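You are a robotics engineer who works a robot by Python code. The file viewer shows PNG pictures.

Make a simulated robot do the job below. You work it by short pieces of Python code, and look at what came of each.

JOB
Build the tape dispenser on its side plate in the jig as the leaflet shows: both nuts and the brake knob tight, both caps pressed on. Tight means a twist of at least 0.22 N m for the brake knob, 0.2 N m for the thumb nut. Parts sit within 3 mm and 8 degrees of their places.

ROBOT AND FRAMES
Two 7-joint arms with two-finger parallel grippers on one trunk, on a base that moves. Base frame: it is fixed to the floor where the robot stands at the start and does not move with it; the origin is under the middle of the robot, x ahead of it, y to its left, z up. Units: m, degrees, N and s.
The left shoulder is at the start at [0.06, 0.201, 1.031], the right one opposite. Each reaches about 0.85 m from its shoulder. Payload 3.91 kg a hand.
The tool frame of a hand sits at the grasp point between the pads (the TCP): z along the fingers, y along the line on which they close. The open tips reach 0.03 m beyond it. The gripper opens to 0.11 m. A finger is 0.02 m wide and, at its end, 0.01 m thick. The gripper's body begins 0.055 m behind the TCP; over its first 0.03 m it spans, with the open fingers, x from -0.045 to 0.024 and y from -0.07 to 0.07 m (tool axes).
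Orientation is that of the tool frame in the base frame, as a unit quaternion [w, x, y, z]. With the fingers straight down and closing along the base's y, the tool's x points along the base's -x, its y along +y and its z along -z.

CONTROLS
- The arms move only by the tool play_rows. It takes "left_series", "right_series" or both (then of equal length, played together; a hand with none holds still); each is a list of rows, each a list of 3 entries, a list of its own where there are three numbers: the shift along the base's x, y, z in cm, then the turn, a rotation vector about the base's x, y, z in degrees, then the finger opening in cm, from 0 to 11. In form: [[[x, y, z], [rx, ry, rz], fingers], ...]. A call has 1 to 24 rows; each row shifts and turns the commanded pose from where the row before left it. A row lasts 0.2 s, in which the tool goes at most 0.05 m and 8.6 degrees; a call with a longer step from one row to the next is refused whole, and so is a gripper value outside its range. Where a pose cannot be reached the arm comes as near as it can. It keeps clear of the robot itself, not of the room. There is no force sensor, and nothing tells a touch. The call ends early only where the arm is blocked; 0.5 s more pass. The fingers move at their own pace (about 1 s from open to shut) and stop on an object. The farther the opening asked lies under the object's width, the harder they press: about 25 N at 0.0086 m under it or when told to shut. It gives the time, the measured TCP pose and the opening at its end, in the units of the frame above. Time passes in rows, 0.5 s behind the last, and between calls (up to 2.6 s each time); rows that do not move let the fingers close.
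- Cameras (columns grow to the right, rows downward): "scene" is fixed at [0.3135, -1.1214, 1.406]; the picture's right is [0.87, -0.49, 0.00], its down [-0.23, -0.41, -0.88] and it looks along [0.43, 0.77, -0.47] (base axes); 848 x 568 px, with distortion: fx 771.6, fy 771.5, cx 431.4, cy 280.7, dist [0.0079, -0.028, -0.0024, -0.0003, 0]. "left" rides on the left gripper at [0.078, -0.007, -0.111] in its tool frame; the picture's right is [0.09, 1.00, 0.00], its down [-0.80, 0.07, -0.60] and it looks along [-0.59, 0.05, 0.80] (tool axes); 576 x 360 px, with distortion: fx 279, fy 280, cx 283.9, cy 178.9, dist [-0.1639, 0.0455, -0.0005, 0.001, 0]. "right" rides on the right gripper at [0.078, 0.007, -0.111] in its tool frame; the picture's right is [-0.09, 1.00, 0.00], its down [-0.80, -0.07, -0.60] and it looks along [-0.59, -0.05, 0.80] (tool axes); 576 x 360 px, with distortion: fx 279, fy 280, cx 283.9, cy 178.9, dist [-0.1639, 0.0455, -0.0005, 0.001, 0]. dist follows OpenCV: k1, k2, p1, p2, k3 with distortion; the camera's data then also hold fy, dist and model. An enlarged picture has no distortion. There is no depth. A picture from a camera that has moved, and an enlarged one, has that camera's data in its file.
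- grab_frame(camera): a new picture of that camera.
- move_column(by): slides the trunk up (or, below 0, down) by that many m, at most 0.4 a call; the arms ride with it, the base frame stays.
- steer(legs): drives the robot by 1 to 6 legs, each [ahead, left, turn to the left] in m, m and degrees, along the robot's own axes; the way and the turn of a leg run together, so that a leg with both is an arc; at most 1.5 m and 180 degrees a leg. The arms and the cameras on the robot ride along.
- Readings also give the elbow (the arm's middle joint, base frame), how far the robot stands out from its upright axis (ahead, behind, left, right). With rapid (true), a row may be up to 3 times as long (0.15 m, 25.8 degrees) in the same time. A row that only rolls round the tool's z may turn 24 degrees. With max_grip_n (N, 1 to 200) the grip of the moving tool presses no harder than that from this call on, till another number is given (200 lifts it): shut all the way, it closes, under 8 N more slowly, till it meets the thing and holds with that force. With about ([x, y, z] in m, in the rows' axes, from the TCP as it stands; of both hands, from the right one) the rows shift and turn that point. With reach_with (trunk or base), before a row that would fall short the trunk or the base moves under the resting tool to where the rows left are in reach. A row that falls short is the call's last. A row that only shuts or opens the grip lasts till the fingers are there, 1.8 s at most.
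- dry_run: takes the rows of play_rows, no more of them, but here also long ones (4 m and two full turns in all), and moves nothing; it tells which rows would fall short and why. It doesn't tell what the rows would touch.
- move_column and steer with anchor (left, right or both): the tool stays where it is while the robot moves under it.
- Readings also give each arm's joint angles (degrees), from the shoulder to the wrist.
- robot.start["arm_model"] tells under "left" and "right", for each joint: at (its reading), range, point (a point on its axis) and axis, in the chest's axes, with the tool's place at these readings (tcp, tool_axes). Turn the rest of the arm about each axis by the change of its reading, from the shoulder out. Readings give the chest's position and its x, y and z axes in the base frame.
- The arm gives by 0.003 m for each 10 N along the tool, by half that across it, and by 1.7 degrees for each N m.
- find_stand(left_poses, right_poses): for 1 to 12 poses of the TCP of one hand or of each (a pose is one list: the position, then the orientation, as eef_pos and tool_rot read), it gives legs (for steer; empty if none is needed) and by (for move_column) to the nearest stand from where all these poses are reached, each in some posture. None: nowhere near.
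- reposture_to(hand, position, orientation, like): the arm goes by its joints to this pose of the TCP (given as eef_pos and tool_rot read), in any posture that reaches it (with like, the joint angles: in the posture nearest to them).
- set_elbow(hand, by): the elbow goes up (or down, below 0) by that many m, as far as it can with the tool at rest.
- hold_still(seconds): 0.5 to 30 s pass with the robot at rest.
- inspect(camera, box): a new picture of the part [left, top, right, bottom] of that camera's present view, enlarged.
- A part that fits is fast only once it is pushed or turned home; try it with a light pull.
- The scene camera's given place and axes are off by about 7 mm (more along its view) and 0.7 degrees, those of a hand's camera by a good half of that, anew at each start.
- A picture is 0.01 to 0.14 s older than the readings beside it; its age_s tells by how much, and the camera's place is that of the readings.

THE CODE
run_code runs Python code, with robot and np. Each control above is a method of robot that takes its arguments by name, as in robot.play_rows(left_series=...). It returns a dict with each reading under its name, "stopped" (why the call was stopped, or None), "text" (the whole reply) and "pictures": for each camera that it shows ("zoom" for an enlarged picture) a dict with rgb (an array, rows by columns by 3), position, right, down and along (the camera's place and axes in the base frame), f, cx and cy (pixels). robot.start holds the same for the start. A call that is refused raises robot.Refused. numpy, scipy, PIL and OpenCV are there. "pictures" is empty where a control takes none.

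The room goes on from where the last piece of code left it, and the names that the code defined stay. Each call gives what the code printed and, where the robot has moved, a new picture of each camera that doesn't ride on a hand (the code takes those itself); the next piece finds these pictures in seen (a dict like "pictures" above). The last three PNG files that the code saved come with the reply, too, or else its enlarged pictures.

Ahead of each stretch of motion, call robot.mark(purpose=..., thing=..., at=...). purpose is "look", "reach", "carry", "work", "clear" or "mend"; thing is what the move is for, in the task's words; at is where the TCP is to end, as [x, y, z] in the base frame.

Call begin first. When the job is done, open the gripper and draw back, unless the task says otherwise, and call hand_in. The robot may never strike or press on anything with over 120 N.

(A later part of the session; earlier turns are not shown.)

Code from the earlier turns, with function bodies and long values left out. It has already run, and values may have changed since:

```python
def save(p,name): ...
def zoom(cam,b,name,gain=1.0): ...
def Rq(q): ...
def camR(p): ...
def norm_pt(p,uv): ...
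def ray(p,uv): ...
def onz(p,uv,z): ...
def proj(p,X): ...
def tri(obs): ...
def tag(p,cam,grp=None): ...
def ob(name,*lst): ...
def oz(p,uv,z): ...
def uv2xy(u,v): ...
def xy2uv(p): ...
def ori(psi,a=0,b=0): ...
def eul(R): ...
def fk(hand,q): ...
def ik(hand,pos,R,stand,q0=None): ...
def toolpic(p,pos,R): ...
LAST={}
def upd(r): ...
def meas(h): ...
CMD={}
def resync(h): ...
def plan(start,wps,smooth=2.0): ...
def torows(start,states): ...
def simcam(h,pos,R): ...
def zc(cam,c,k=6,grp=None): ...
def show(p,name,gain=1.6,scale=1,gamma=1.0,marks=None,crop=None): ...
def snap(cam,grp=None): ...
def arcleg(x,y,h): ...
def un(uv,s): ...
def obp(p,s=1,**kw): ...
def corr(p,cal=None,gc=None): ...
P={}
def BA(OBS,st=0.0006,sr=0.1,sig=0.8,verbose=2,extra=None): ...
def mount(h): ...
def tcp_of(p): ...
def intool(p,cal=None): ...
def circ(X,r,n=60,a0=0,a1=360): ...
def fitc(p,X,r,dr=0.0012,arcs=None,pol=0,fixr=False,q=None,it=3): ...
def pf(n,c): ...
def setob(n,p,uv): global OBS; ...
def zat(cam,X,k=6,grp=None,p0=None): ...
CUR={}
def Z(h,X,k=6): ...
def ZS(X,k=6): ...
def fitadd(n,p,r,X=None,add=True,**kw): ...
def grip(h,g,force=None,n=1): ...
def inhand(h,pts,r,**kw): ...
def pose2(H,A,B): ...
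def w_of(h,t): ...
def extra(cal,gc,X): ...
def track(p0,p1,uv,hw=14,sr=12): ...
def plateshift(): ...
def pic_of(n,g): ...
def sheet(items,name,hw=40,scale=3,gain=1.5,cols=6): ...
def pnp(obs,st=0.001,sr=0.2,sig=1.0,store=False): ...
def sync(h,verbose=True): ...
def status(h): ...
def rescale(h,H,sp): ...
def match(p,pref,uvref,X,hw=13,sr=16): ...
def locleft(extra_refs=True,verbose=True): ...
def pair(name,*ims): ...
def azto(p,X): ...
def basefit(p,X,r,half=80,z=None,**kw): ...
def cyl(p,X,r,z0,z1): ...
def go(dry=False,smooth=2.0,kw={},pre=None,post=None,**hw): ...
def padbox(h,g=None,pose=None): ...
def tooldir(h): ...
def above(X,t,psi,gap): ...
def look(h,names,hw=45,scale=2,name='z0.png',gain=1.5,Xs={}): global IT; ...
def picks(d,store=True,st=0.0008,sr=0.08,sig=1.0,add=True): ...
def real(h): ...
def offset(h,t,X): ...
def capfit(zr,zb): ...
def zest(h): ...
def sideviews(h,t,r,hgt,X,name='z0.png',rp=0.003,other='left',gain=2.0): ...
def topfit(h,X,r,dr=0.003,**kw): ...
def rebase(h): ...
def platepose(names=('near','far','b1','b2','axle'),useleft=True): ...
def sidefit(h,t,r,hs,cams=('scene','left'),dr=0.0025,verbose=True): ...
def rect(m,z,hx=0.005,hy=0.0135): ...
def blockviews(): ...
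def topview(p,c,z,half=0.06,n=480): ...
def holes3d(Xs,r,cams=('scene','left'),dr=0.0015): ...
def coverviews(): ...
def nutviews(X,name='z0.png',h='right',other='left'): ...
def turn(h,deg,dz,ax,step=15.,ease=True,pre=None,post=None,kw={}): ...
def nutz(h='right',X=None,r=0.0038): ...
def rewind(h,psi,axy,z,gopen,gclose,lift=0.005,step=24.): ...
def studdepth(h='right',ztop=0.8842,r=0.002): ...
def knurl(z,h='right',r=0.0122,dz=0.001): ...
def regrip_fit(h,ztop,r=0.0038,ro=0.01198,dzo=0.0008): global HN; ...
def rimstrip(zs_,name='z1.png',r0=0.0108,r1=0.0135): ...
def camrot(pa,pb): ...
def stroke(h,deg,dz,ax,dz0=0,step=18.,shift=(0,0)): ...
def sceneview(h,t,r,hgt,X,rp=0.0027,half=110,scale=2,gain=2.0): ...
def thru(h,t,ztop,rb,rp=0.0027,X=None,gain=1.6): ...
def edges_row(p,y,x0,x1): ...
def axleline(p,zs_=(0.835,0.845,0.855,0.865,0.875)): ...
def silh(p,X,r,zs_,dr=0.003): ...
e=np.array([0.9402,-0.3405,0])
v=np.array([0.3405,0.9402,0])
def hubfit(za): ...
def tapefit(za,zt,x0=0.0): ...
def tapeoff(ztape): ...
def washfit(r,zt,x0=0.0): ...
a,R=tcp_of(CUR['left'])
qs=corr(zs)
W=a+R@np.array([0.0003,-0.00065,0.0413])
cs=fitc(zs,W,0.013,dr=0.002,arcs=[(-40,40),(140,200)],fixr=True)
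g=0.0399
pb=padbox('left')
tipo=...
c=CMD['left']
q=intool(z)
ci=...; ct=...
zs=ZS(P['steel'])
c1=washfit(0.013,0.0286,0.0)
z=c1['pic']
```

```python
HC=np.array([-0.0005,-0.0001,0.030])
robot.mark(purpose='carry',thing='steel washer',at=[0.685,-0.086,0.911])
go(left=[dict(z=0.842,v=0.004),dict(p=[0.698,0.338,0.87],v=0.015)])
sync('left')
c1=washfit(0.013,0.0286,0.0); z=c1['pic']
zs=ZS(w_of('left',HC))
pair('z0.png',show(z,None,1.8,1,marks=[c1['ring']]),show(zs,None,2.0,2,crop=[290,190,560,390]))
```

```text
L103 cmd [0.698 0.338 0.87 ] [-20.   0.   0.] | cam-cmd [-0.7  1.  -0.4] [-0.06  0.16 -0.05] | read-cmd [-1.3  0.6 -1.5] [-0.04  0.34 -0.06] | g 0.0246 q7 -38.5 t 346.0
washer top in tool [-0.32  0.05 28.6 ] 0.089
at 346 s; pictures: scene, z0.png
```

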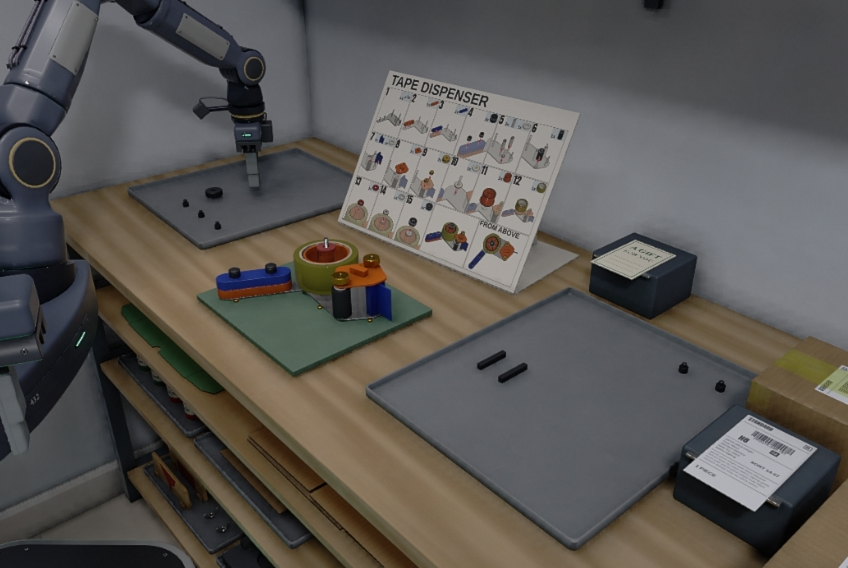

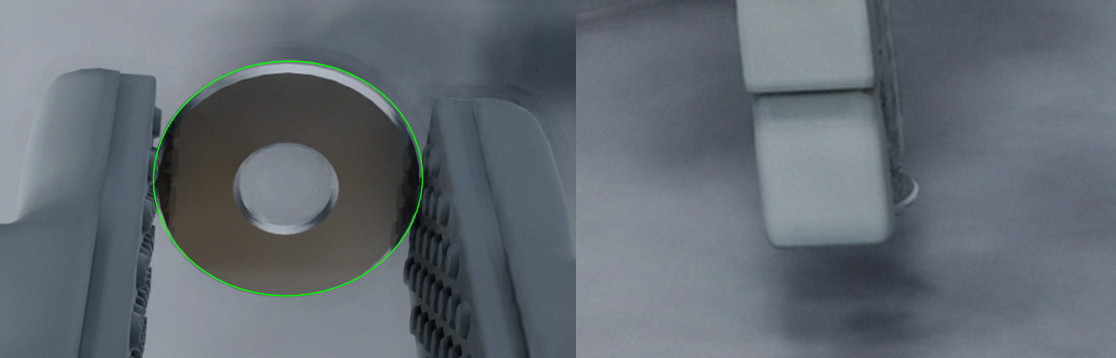

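```python
go(left=[dict(p=[0.696,0.25,0.945],v=0.04),dict(p=[0.6863,-0.0847,0.950],v=0.045),dict(z=0.933,v=0.005)])
sync('left')
c1=washfit(0.013,0.0286,0.0); z=c1['pic']; q=intool(z)
hs=zest('left')-0.8945; print(hs)
show(z,'z0.png',2.0,1.5,marks=[c1['ring'],proj(q,circ([c1['X'][0],c1['X'][1],hs],0.0027)),proj(q,circ([c1['X'][0],c1['X'][1],hs+0.0013],0.004))])
zs=ZS(P['axle']); show(zs,'z1.png',2.0,3,crop=[290,170,560,390],marks=[proj(corr(zs),[P['axle']+[0,0,.012],P['axle']-[0,0,.02]])])
print('axle',silh(zs,P['axle'],0.004,[0.884,0.886,0.888,0.890],0.0012))
```

```text
L104 cmd [ 0.6863 -0.0847  0.933 ] [-20.   0.   0.] | cam-cmd [-2.5  0.  -1.2] [0.03 0.28 0.09] | read-cmd [-2.9 -0.2 -1.9] [-0.04  0.34 -0.06] | g 0.0246 q7 27.1 t 349.5
washer top in tool [-0.59 -0.15 28.6 ] 0.027
0.03726280856786912
axle [(0.884, -0.18, 7.96), (0.886, -0.18, 7.88), (0.888, -0.02, 5.64), (0.89, 0.0, 5.6)]
at 350 s; pictures: scene, z0.png, z1.png
```

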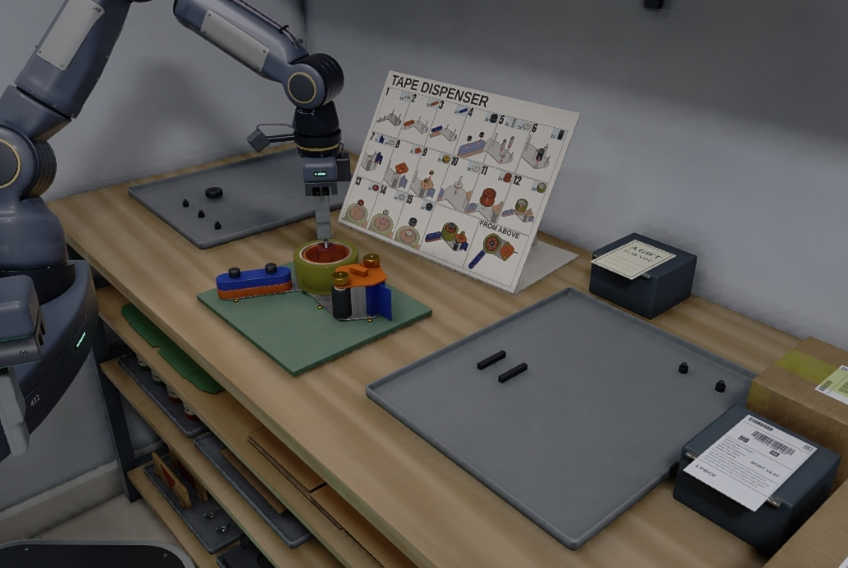

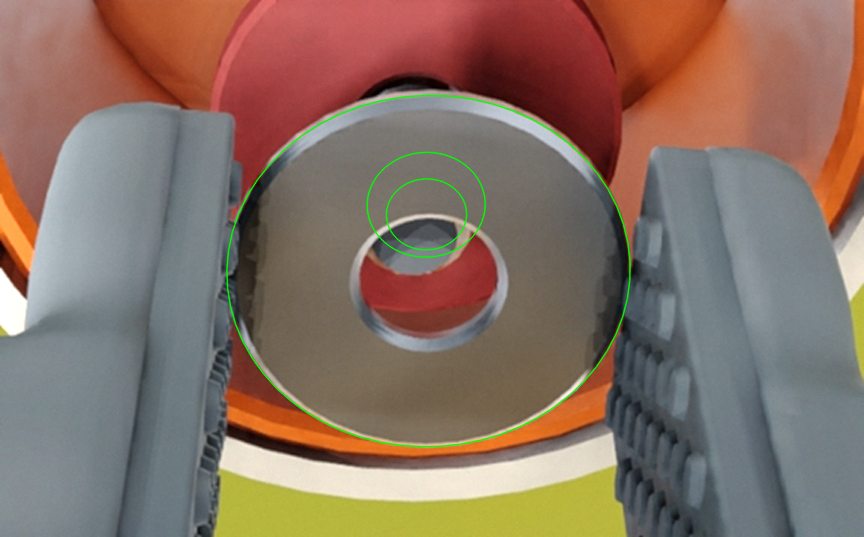

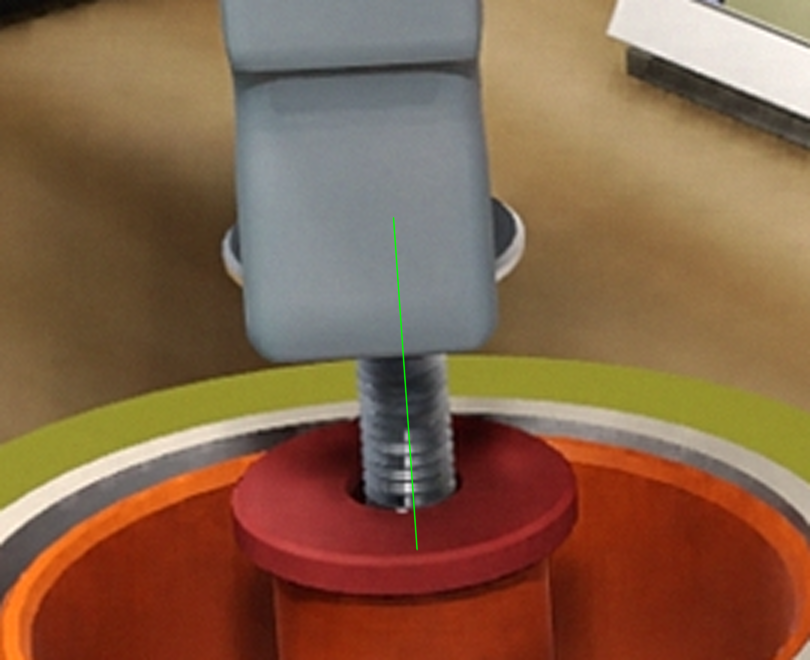

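```python
go(left=[dict(dp=[0.0009,-0.0010,-0.004],v=0.002)])
def washview(r,zt,x0,name='z0.png'):
    c1=washfit(r,zt,x0); z=c1['pic']; q=intool(z); hs=zest('left')-0.8945; print('tip at tool z',hs)
    zs=ZS(P['axle']); print('axle',silh(zs,P['axle'],0.004,[0.883,0.885],0.0012))
    pair(name,show(z,None,2.0,2,crop=[150,60,430,300],marks=[proj(q,circ([c1['X'][0],c1['X'][1],hs],0.0027)),proj(q,circ([c1['X'][0],c1['X'][1],hs+0.0013],0.004))]),show(zs,None,2.0,3,crop=[340,230,510,350],marks=[proj(corr(zs),[P['axle']+[0,0,.012],P['axle']-[0,0,.02]])]))
sync('left'); washview(0.013,0.0286,-0.0005)
```

```text
L105 cmd [ 0.6872 -0.0857  0.929 ] [-20.   0.   0.] | cam-cmd [-2.8 -0.7 -0.7] [-0.03  0.17  0.18] | read-cmd [-2.5 -1.  -2. ] [-0.04  0.34 -0.06] | g 0.0246 q7 27.3 t 350.9
washer top in tool [-0.59 -0.14 28.6 ] 0.017
tip at tool z 0.033445994728285355
axle [(0.883, -0.24, 7.92), (0.885, -0.32, 8.08)]
at 351 s; pictures: scene, z0.png
```

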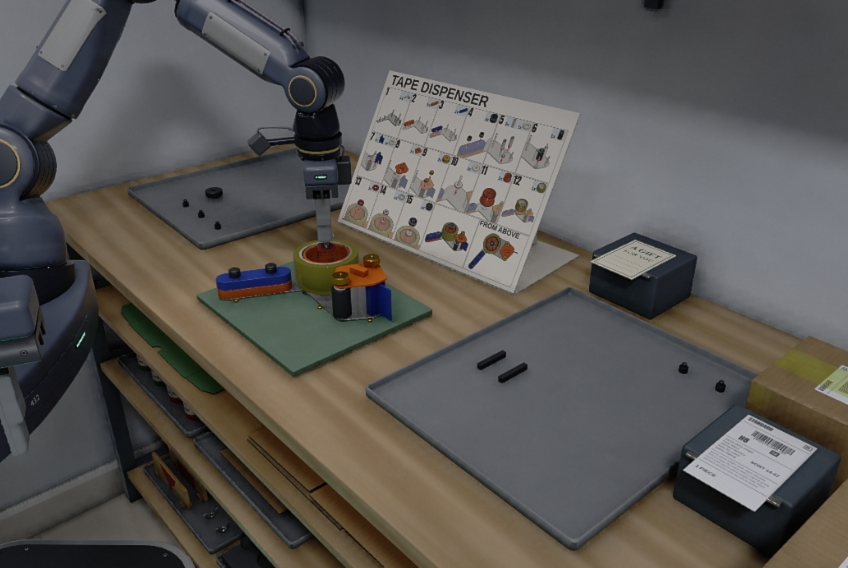

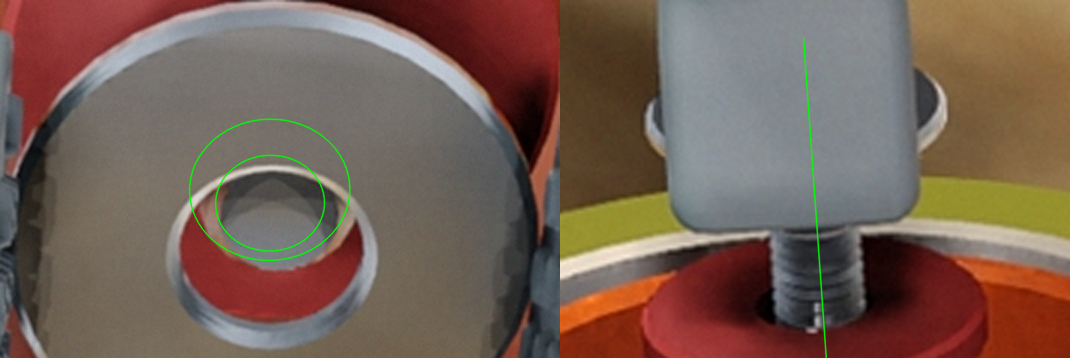

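```python
c=CMD['left']
go(left=[dict(p=[c[0]+0.0005,c[1]-0.0001,c[2]-0.002],v=0.0015),dict(z=c[2]-0.009,v=0.002)])
sync('left'); washview(0.013,0.0286,-0.0005)
```

```text
L106 cmd [ 0.6877 -0.0858  0.92  ] [-20.   0.   0.] | cam-cmd [-2.4 -0.7  0.6] [-0.07  0.35  0.09] | read-cmd [-3.2 -0.2 -1.1] [-0.03  0.4   0.28] | g 0.0246 q7 27.6 t 352.5
washer top in tool [-0.93 -0.09 28.6 ] 0.04
tip at tool z 0.025568728446846545
axle [(0.883, 0.02, 6.92), (0.885, -0.32, 9.36)]
at 353 s; pictures: scene, z0.png
```

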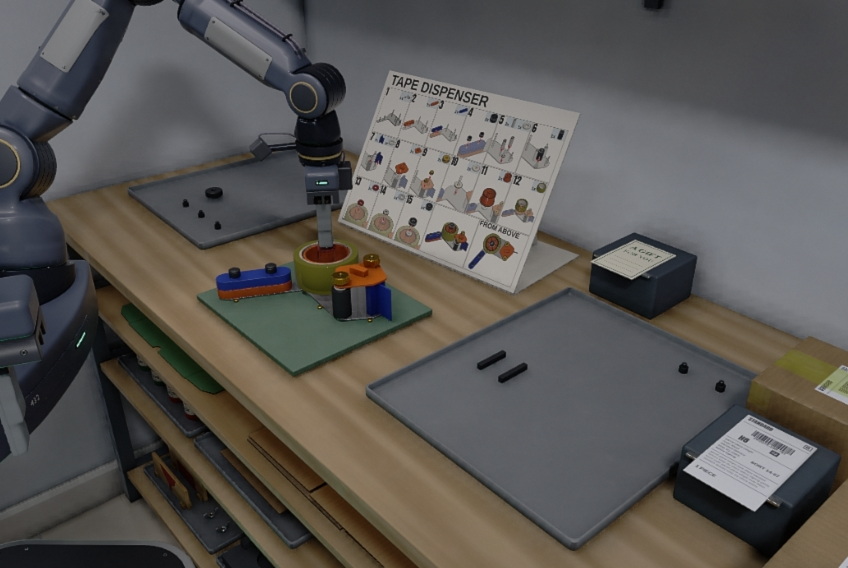

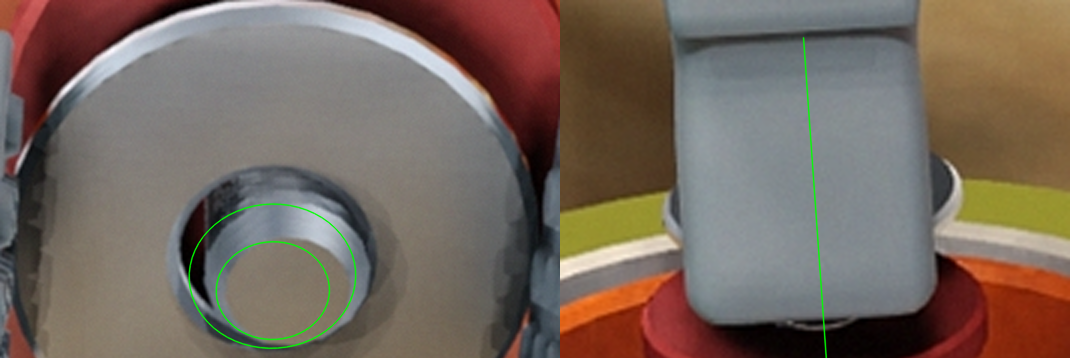

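```python
go(left=[dict(dp=[0.0001,0.0003,-0.007],v=0.003)])
sync('left'); washview(0.013,0.0286,-0.0005)
```

```text
L107 cmd [ 0.6878 -0.0855  0.913 ] [-20.   0.   0.] | cam-cmd [-1.   0.4  0.2] [-0.14  0.15  0.03] | read-cmd [-2.2 -0.4 -1. ] [-0.15  0.25  0.07] | g 0.0246 q7 27.6 t 353.8
washer top in tool [-0.92 -0.09 28.6 ] 0.038
tip at tool z 0.018397467237014076
axle [(0.883, -0.04, 6.48), (0.885, 0.02, 8.44)]
at 354 s; pictures: scene, z0.png
```

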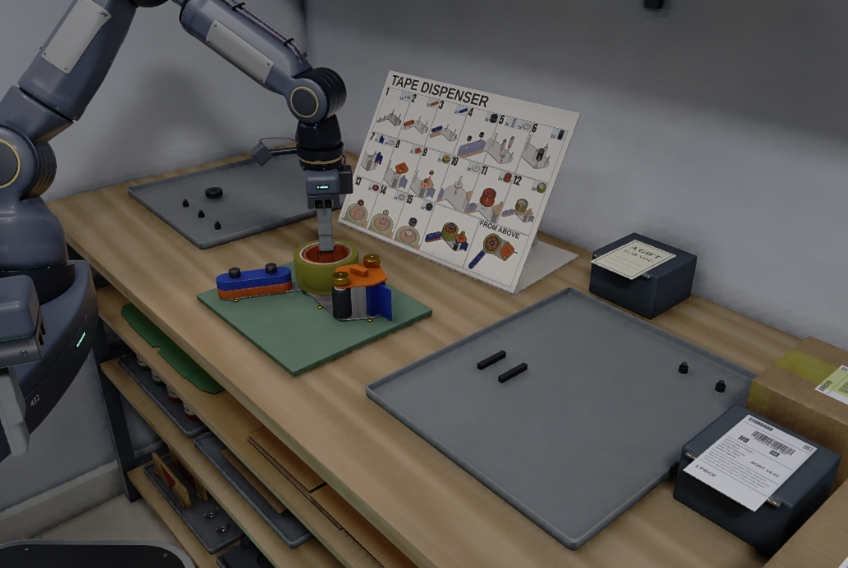

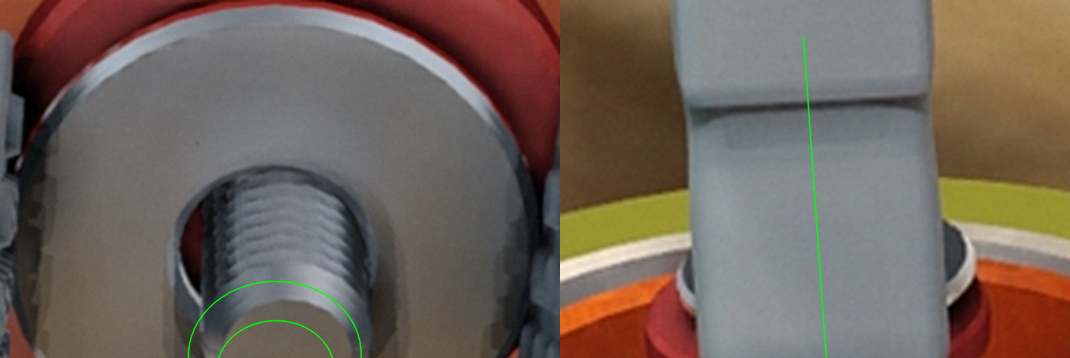

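```python
robot.mark(purpose='clear',thing='steel washer',at=[0.686,-0.085,0.94])
go(pre=0.036,left=[dict(z=0.94,v=0.02)])
sync('left')
z=Z('left',np.r_[P['axle'][:2],0.884],k=6); zs=ZS(P['axle'])
pair('z0.png',show(z,None,2.0,1),show(zs,None,2.0,3,crop=[330,260,520,380],marks=[proj(corr(zs),circ(np.r_[P['axle'][:2],0.882],0.013))]))
print('axle',silh(zs,P['axle'],0.004,[0.886,0.888,0.89],0.0012))
zk=ZS(P['knob']); K=np.array([0.6245,0.3900,0.8205])
show(zk,'z1.png',3.0,5,gamma=0.8,crop=[350,240,500,350],marks=[proj(corr(zk),circ(np.r_[K[:2],zz],0.017)) for zz in (0.8205,0.8045)])
print(LAST['left_joint angles']); print([ (j['range']) for j in robot.start['arm_model']['left']['joints']] if 'joints' in robot.start['arm_model']['left'] else robot.start['arm_model']['left'].keys())
```

```text
L108 cmd [ 0.6878 -0.0855  0.94  ] [-20.   0.   0.] | cam-cmd [-1.9 -2.2 -0.2] [-0.06  0.2   0.05] | read-cmd [-3.  -1.9 -0.7] [-0.28  0.25  0.07] | g 0.0356 q7 26.6 t 355.6
axle [(0.886, 0.02, 8.04), (0.888, -0.5, 7.0), (0.89, -0.5, 6.76)]
[10.9, 32.5, 15.4, 90.6, -32.0, 62.9, 26.6]
dict_keys(['at', 'range', 'point', 'axis', 'slides', 'tcp', 'tool_axes'])
at 356 s; pictures: scene, z0.png, z1.png
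```

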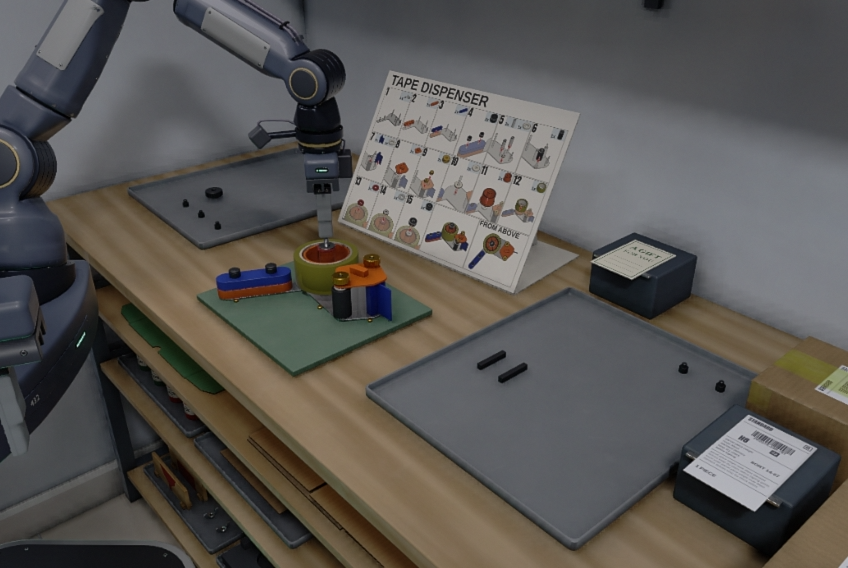

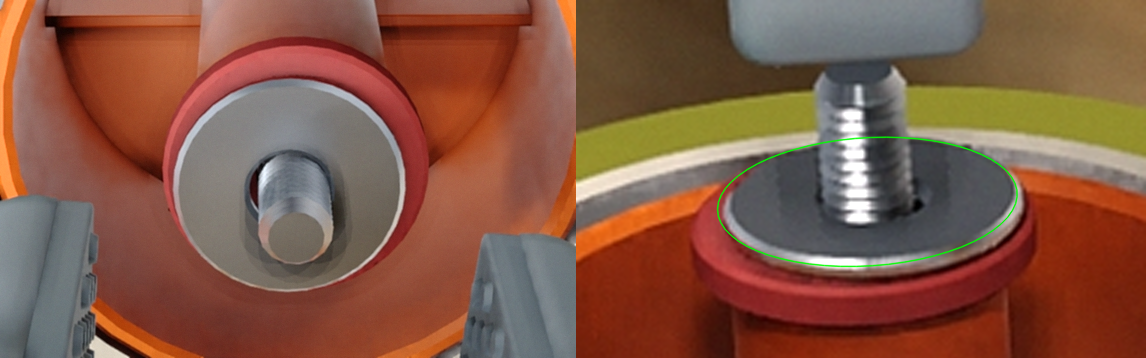

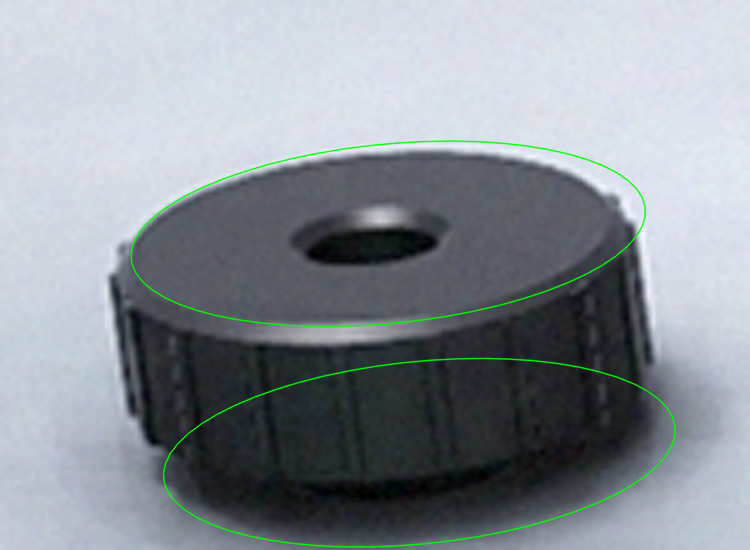

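```python
print(robot.start['arm_model']['left']['range'])
look('left',['axle','br4','near','br1'],45,name='z0.png')
go(dry=True,left=[dict(p=[0.628,0.36,0.92],psi=55,g=0.05,v=0.05),dict(p=[0.625,0.390,0.86],psi=60),dict(z=0.838),dict(z=0.93),dict(p=[0.686,-0.086,0.95],psi=112),dict(z=0.92)])
go(dry=True,left=[dict(psi=60),dict(psi=115),dict(z=0.92),dict(psi=0),dict(psi=-100),dict(psi=-208)])
```

```text
[[-129.0, 129.0], [-84.0, 118.0], [-147.0, 147.0], [2.0, 152.0], [-164.0, 164.0], [-115.0, 115.0], [-172.0, 172.0]]
tile 180 px; marks at 90
28 rows; every row is in reach
60 rows; every row is in reach
at 356 s; pictures: scene, z0.png
```

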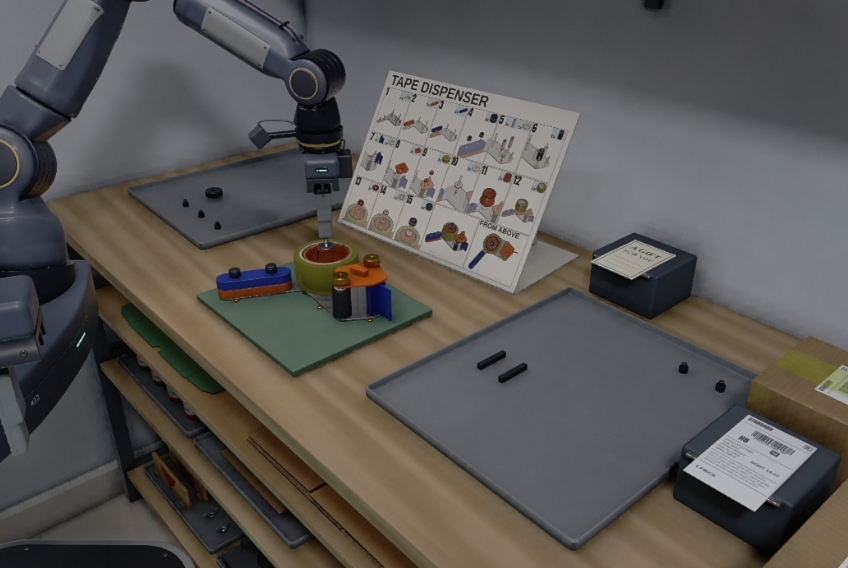

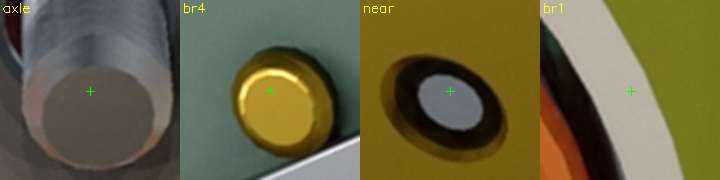

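```python
picks({'axle':(98,115),'br4':(278,112),'near':(450,102)},add=False,st=0.001,sr=0.1)
zh=Z('left',np.r_[P['axle'][:2],0.872],k=2.8); zh6=Z('left',np.r_[P['axle'][:2],0.884],k=6); zs=ZS(P['axle']-[0,0,0.02])
A=P['axle']; REF={}
for n,ph,z0,r,ah,as_,pol in [('core',zh,0.870,0.0415,None,[(150,300)],-1),('red',zh6,0.8795,0.015,[(-110,-60),(20,70)],[(140,185),(-45,0)],0)]:
    out=[]
    for zz in (z0-0.001,z0,z0+0.001):
        best=None
        for dx in (-0.002,-0.001,0):
            ch=fitc(ph,[A[0]+dx,A[1]+0.0003,zz],r,dr=0.0012,arcs=ah,pol=pol)
            if best is None or ch['mad']<best['mad']: best=ch
        ch=best
        cs=fitc(zs,ch['X'],ch['r'],dr=0.0012,arcs=as_,pol=pol,fixr=True)
        print(n,zz,'hand',((ch['X']-A)[:2]*1000).round(2),round(ch['r']*1000,2),round(ch['mad'],3),'scene',((cs['X']-A)[:2]*1000).round(2),round(cs['mad'],3)); out.append((ch,cs))
    REF[n]=out[1]
ca=fitc(zh6,A,0.0027,dr=0.0005); print('tip',((ca['X']-A)*1000).round(2),ca['r'])
show(zh,'z0.png',1.8,1.5,marks=[REF['core'][0]['ring']])
show(zs,'z1.png',2.0,2,crop=[210,170,640,420],marks=[REF['core'][1]['ring'],REF['red'][1]['ring'],proj(corr(zs),circ(A,0.0027))])
```

```text
L108 shift mm [-0.39 -0.28 -0.61] rot deg [-0.    0.24  0.15] sd [0.31 0.29 0.3 ] [0.08 0.08 0.07] res [-0.8 -0.  -0.7 -2.8  1.5  2.3]
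core 0.869 hand [-1.58  0.88] 41.3 0.06 scene [-1.22  1.97] 0.097
core 0.87 hand [-1.98  0.97] 41.09 0.051 scene [-2.01 -0.16] 0.096
core 0.871 hand [-2.41  1.06] 40.85 0.061 scene [-2.09  3.5 ] 0.072
red 0.8785 hand [ 1.82 -0.82] 13.28 0.018 scene [2.01 2.1 ] 0.204
red 0.8795 hand [ 1.36 -0.72] 13.22 0.01 scene [2.13 3.97] 0.077
red 0.8805 hand [ 0.91 -0.63] 13.13 0.015 scene [1.37 2.16] 0.063
tip [0.22 0.   0.  ] 0.003065979134270446
at 356 s; pictures: z0.png, z1.png
```

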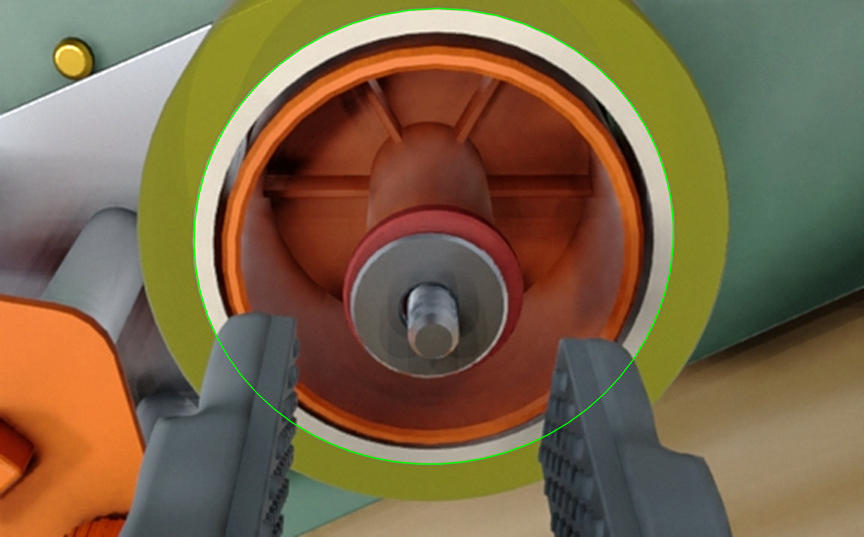

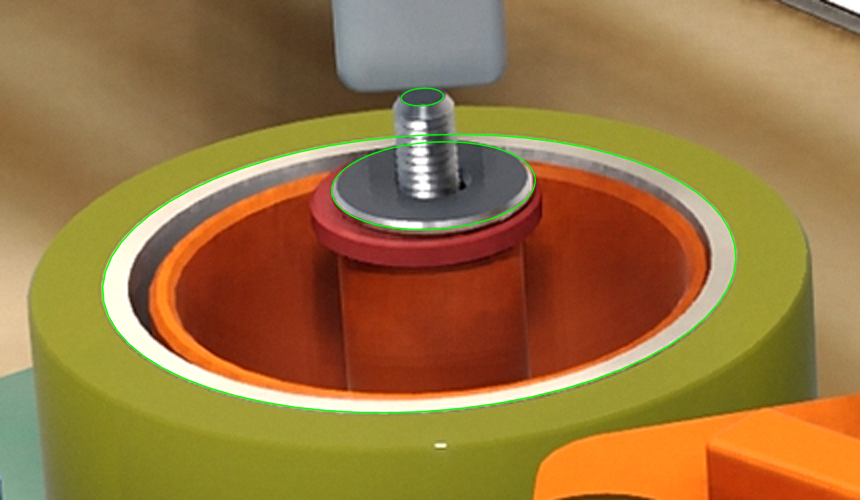

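```python
CORE=dict(d=np.array([-0.00185,0.0009]),z=0.8693,r=0.04125)
robot.mark(purpose='reach',thing='brake knob',at=[0.6245,0.390,0.838])
go(left=[dict(p=[0.629,0.36,0.92],psi=56,g=0.052,v=0.05),dict(p=[0.6258,0.3908,0.878],psi=62,v=0.025),dict(z=0.864,v=0.006)])
sync('left')
b=topfit('left',np.array([0.6245,0.390,0.8195]),0.017,dr=0.004,arcs=[(90,270)])
z=b['pic']; q=intool(z)
c1=fitc(z,b['X'],0.017,dr=0.0008,q=q,arcs=[(80,280)]); print((c1['X']*1000).round(2),c1['r'],c1['mad'])
c2=fitc(z,b['X']-[0,0,0.0008],0.0052,dr=0.0012,q=q); print((c2['X']*1000).round(2),c2['r'],c2['mad'])
show(z,'z0.png',2.2,1.5,marks=[c1['ring'],c2['ring']]); zs=ZS(P['knob']+[0,0,0.01]); show(zs,'z1.png',2.5,3,crop=[290,170,560,390])
```

```text
L109 cmd [0.6258 0.3908 0.864 ] [62.  0.  0.] | cam-cmd [-3.9 -0.9 -0.1] [-0.02  0.09  0.02] | read-cmd [-3.5 -1.5 -0.2] [-0.15  0.16 -0.04] | g 0.0514 q7 23.7 t 359.3
in tool mm [-1.03 -1.65 44.64] mad 0.102
[-1.35 -1.22 44.64] 0.01699582463996969 0.27669683013709434
[-0.95 -1.29 43.84] 0.004329390964290566 0.01862809361904234
at 359 s; pictures: scene, z0.png, z1.png
```

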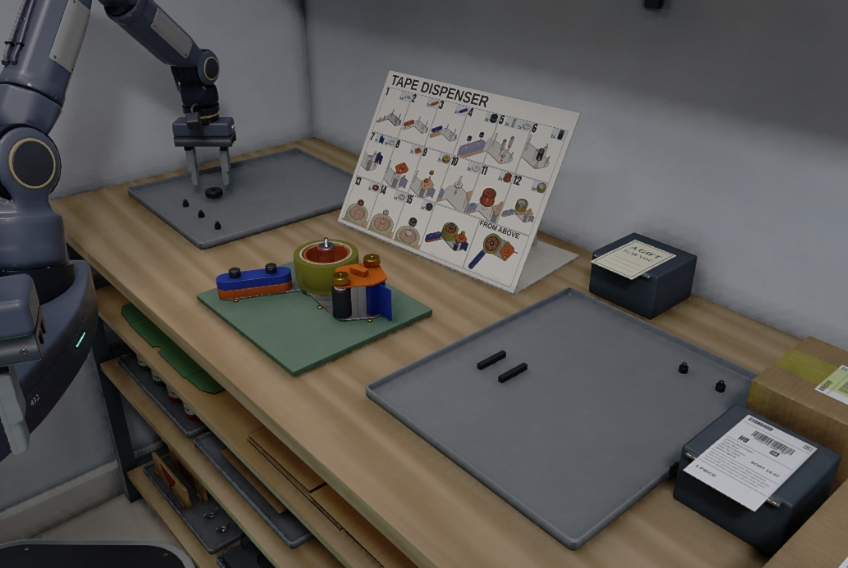

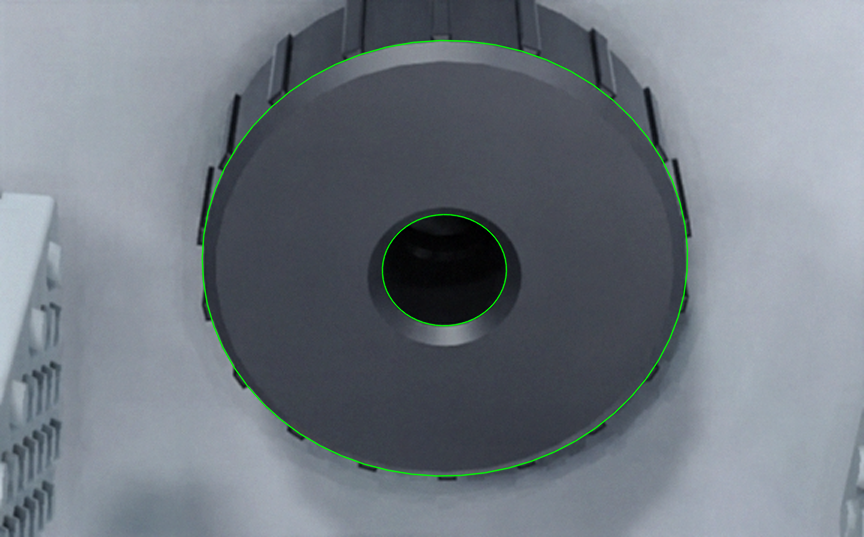

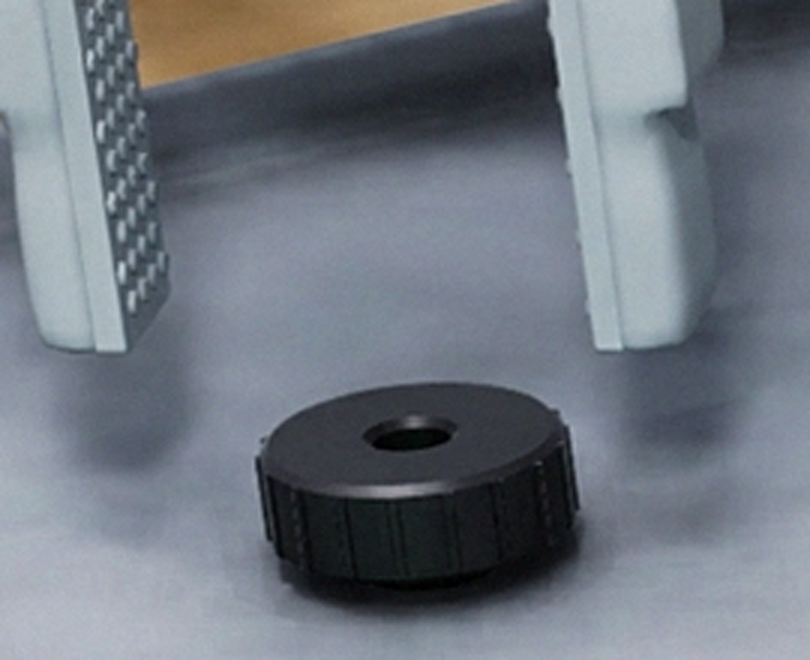

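```python
dd=ori(62)@np.array([-0.0011,-0.0010,0]); c=CMD['left']
go(left=[dict(p=[c[0]+dd[0],c[1]+dd[1],0.848],v=0.007),dict(z=0.8385,v=0.004,g=0.044)],post=0.0265)
sync('left')
def knobfit(zt,x0=0.0,y0=0.0):
    z=Z('left',w_of('left',[0,0,zt])); q=intool(z); best=None
    for dx in (-0.002,-0.001,0,0.001,0.002):
        c_=fitc(z,[x0+dx,y0,zt+0.001],0.00433,dr=0.0008,q=q,pol=1)
        if best is None or c_['mad']<best['mad']: best=c_
    co=fitc(z,best['X']-[0,0,0.001],0.016,dr=0.0005,q=q,arcs=[(-60,60)],fixr=True)
    print('bore',(best['X']*1000).round(2),round(best['r']*1000,2),round(best['mad'],3),'| top',(co['X']*1000).round(2),round(co['mad'],3)); best['pic']=z; best['ring2']=co['ring']; return best
k=knobfit(0.0182)
show(k['pic'],'z0.png',2.2,1.5,marks=[k['ring'],k['ring2']]); zs=ZS(P['knob']+[0,0,0.01]); show(zs,'z1.png',2.5,3,crop=[290,170,560,390])
```

```text
L110 cmd [0.6272 0.3913 0.8385] [62.  0.  0.] | cam-cmd [-1.   0.4 -0.4] [-0.15 -0.13  0.12] | read-cmd [-2.  -0.9 -1.2] [-0.15 -0.12  0.2 ] | g 0.0325 q7 23.8 t 361.3
bore [ 0.45 -0.08 19.2 ] 4.4 0.018 | top [ 0.58 -0.13 18.2 ] 0.037
at 361 s; pictures: scene, z0.png, z1.png
```

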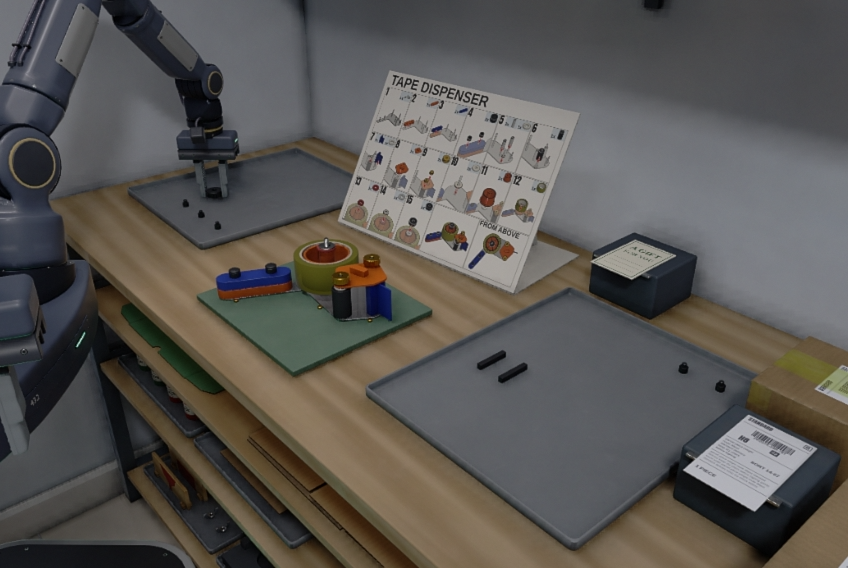

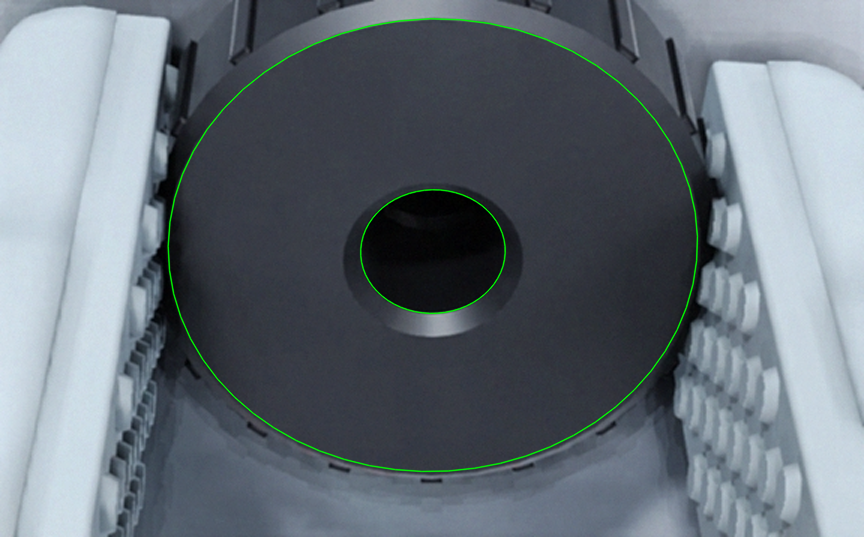

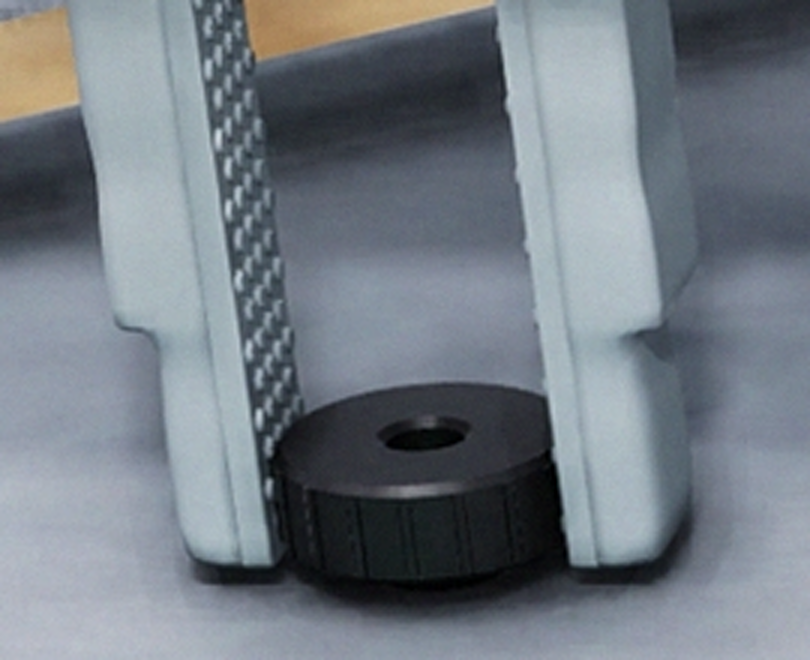

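```python
HC=np.array([0.00055,-0.0001,0.0336]); A=P['axle']; print(A)
robot.mark(purpose='carry',thing='brake knob',at=[0.6853,-0.086,0.92])
go(left=[dict(z=0.86,v=0.012),dict(p=[0.635,0.33,0.945],psi=72,v=0.04),dict(p=[A[0]+0.0016,A[1]+0.0013,0.955],psi=112,v=0.05),dict(z=0.938,v=0.005)])
sync('left')
k=knobfit(0.018,0.0005)
def corefit():
    z=Z('left',np.r_[A[:2],0.872],k=2.4); q=intool(z); zz=zest('left')-CORE['z']; a,R=tcp_of(CUR['left']); t0=R.T@(np.r_[A[:2]+CORE['d'],CORE['z']]-a); best=None
    for dx in (-0.002,0,0.002):
        for dy in (-0.0015,0,0.0015):
            c_=fitc(z,[t0[0]+dx,t0[1]+dy,zz],CORE['r'],dr=0.0012,q=q,pol=-1,arcs=[(-75,75),(150,210)])
            if best is None or c_['mad']<best['mad']: best=c_
    R=meas('left')[1]; ax=R@best['X']-np.r_[CORE['d'],0]; d=(R@HC-ax)[:2]
    print('core in tool',(best['X']*1000).round(2),round(best['r']*1000,2),round(best['mad'],3),'| knob - axle mm',(d*1000).round(2),'e,v',round(d@e[:2]*1000,2),round(d@v[:2]*1000,2)); best['pic']=z; return best
cf=corefit()
show(cf['pic'],'z0.png',1.8,1.5,marks=[cf['ring']])
zs=ZS(A); show(zs,'z1.png',2.5,3,crop=[290,150,560,370],marks=[proj(corr(zs),[A+[0,0,.03],A-[0,0,.012]])]); print('axle',silh(zs,A,0.004,[0.886,0.888,0.89],0.0012))
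```

```text
[ 0.6854 -0.0861  0.8944]
L111 cmd [ 0.687  -0.0848  0.938 ] [112.   0.   0.] | cam-cmd [-2.9  0.9  0.3] [-0.45  0.04  0.24] | read-cmd [-2.7 -0.5 -0.9] [-0.56  0.13  0.19] | g 0.0325 q7 151.2 t 365.4
bore [ 0.57 -0.05 19.  ] 4.36 0.057 | top [ 0.69 -0.09 18.  ] 0.04
core in tool [-0.64 -0.02 68.68] 40.95 0.046 | knob - axle mm [-1.26 -0.06] e,v -1.16 -0.49
axle [(0.886, 0.08, 7.92), (0.888, 0.08, 5.84), (0.89, 0.08, 7.92)]
at 365 s; pictures: scene, z0.png, z1.png
```

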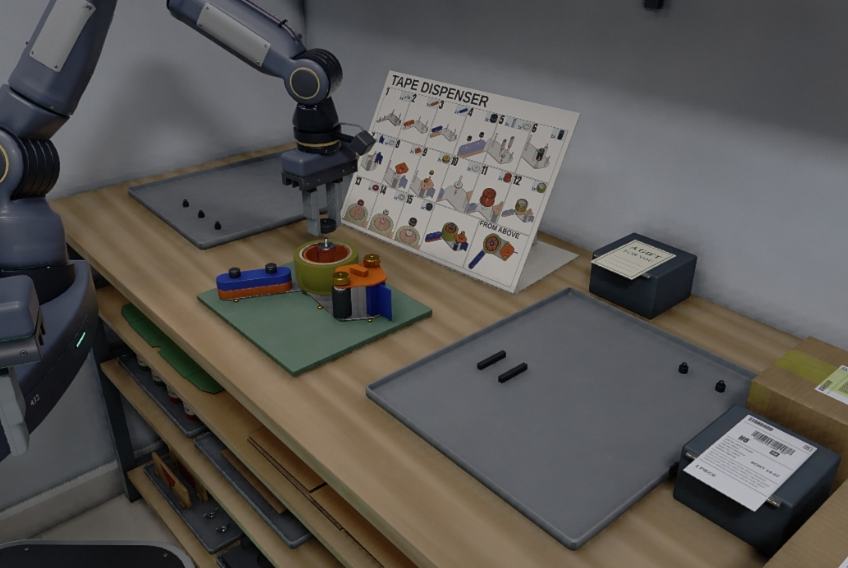

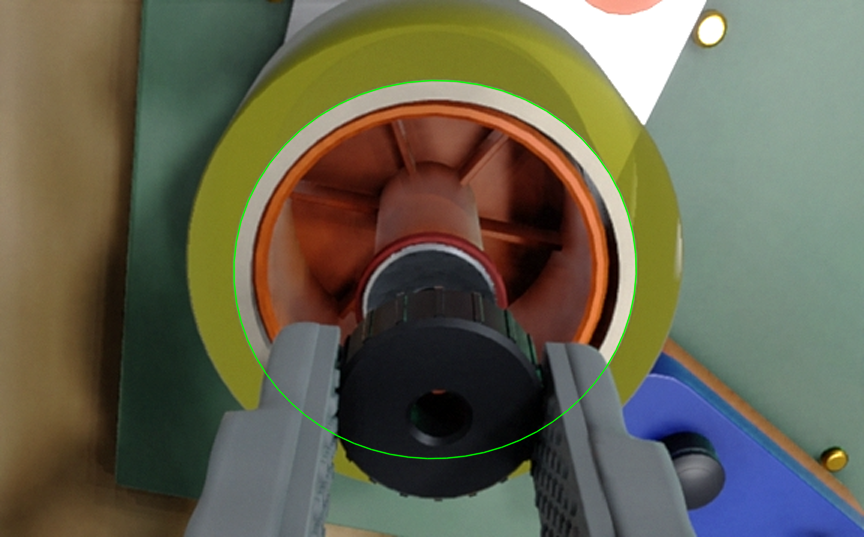

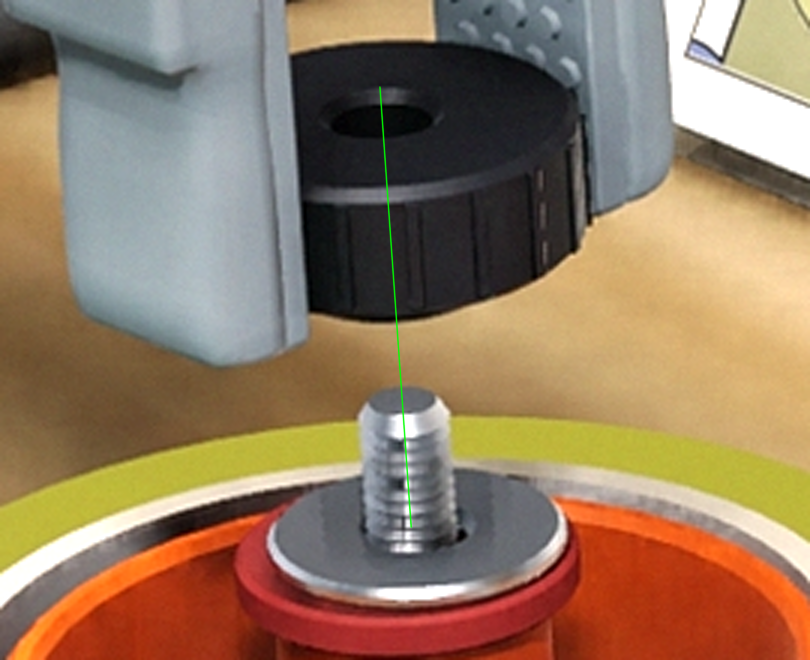

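```python
def knoboff():
    z=Z('left',w_of('left',[0.006,0,0.045]),k=6); q=intool(z); zz=zest('left')+0.001-0.8812; best=None
    for dx in (-0.002,-0.001,0,0.001):
        for dy in (-0.001,0,0.001):
            c_=fitc(z,[dx,dy,zz],0.013,dr=0.0006,q=q,arcs=[(-62,62)],fixr=True,pol=-1)
            if best is None or c_['mad']<best['mad']: best=c_
    R=meas('left')[1]; yd=R[:,1].copy(); yd[2]=0
    ax=R@best['X']-(0.00053*e-0.00036*v); d=R@HC-ax; dy=d@yd
    zs=ZS(A); a=tcp_of(CUR['left'])[0]; T=np.r_[A[:2],zest('left')+0.002-0.018]; bs=None
    for dv in (-0.002,0,0.002):
        for de in (-0.001,0,0.001):
            c_=fitc(zs,T+dv*v+de*e,0.0053,dr=0.0008,fixr=True,arcs=[(120,200),(-60,20)])
            if bs is None or c_['mad']<bs['mad']: bs=c_
    axl=silh(zs,A,0.004,[0.884,0.886],0.0010); de=(bs['X']-A)@e-np.mean([x[1] for x in axl])/1000
    print('steel in tool',(best['X']*1000).round(2),round(best['mad'],3),'dy',round(dy*1000,2),'| scene e',round(de*1000,2),'mad',round(bs['mad'],3),axl,'-> v',round((dy-de*(yd@e))/(yd@v)*1000,2),'| hand only e,v',round(d@e*1000,2),round(d@v*1000,2))
    pair('z0.png',show(z,None,2.2,1,marks=[best['ring']]),show(zs,None,2.5,2,crop=[300,170,550,350],marks=[bs['ring'],proj(corr(zs),[A+[0,0,.03],A-[0,0,.012]])]))
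HC=np.array([0.0007,-0.0001,0.0333]); knoboff()
```

```text
steel in tool [ 2.04  0.11 57.78] 0.072 dy -0.45 | scene e -1.17 mad 0.165 [(0.884, 0.0, 7.8), (0.886, 0.07, 7.87)] -> v 2.02 | hand only e,v -0.17 0.88
at 365 s; pictures: z0.png
```

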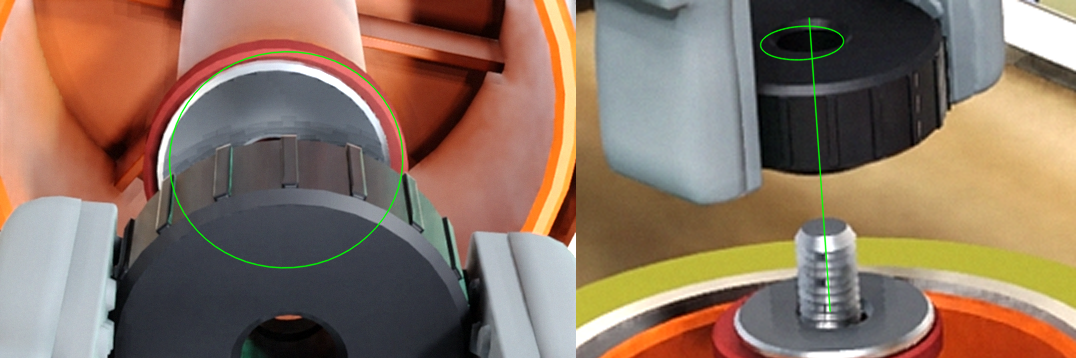

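```python
def knoboff(s0,k0,dz=0.001):
    z=Z('left',w_of('left',[0.006,0,0.045]),k=6); q=intool(z); zz=zest('left')+dz-0.8812
    best=fitc(z,[s0[0],s0[1],zz],0.013,dr=0.0006,q=q,arcs=[(-65,65)],fixr=True,pol=-1)
    R=meas('left')[1]; yd=R[:,1].copy(); yd[2]=0
    ax=R@best['X']-(0.00053*e-0.00036*v); d=R@HC-ax; dy=d@yd
    zs=ZS(A); T=np.r_[A[:2],k0[1]]+k0[0]*e
    bs=fitc(zs,T,0.00433,dr=0.001,fixr=True,arcs=[(130,190),(-50,10)],pol=1)
    axl=silh(zs,A,0.004,[0.884,0.886],0.0010); de=(bs['X']-A)@e-np.mean([x[1] for x in axl])/1000
    print('steel in tool',(best['X']*1000).round(2),round(best['mad'],3),'dy',round(dy*1000,2),'| scene e',round(de*1000,2),'mad',round(bs['mad'],3),axl,'-> v',round((dy-de*(yd@e))/(yd@v)*1000,2),'| hand only e,v',round(d@e*1000,2),round(d@v*1000,2))
    pair('z0.png',show(z,None,2.2,1,marks=[best['ring']]),show(zs,None,2.5,2,crop=[300,170,550,350],marks=[bs['ring'],proj(corr(zs),[A+[0,0,.03],A-[0,0,.012]])]))
knoboff((0.0009,-0.0012),(0,0.9210))
```

```text
steel in tool [ 0.9  -1.21 57.78] 0.102 dy 0.87 | scene e -0.13 mad 0.094 [(0.884, 0.0, 7.8), (0.886, 0.08, 7.9)] -> v -1.16 | hand only e,v -0.41 -0.84
at 365 s; pictures: z0.png
```

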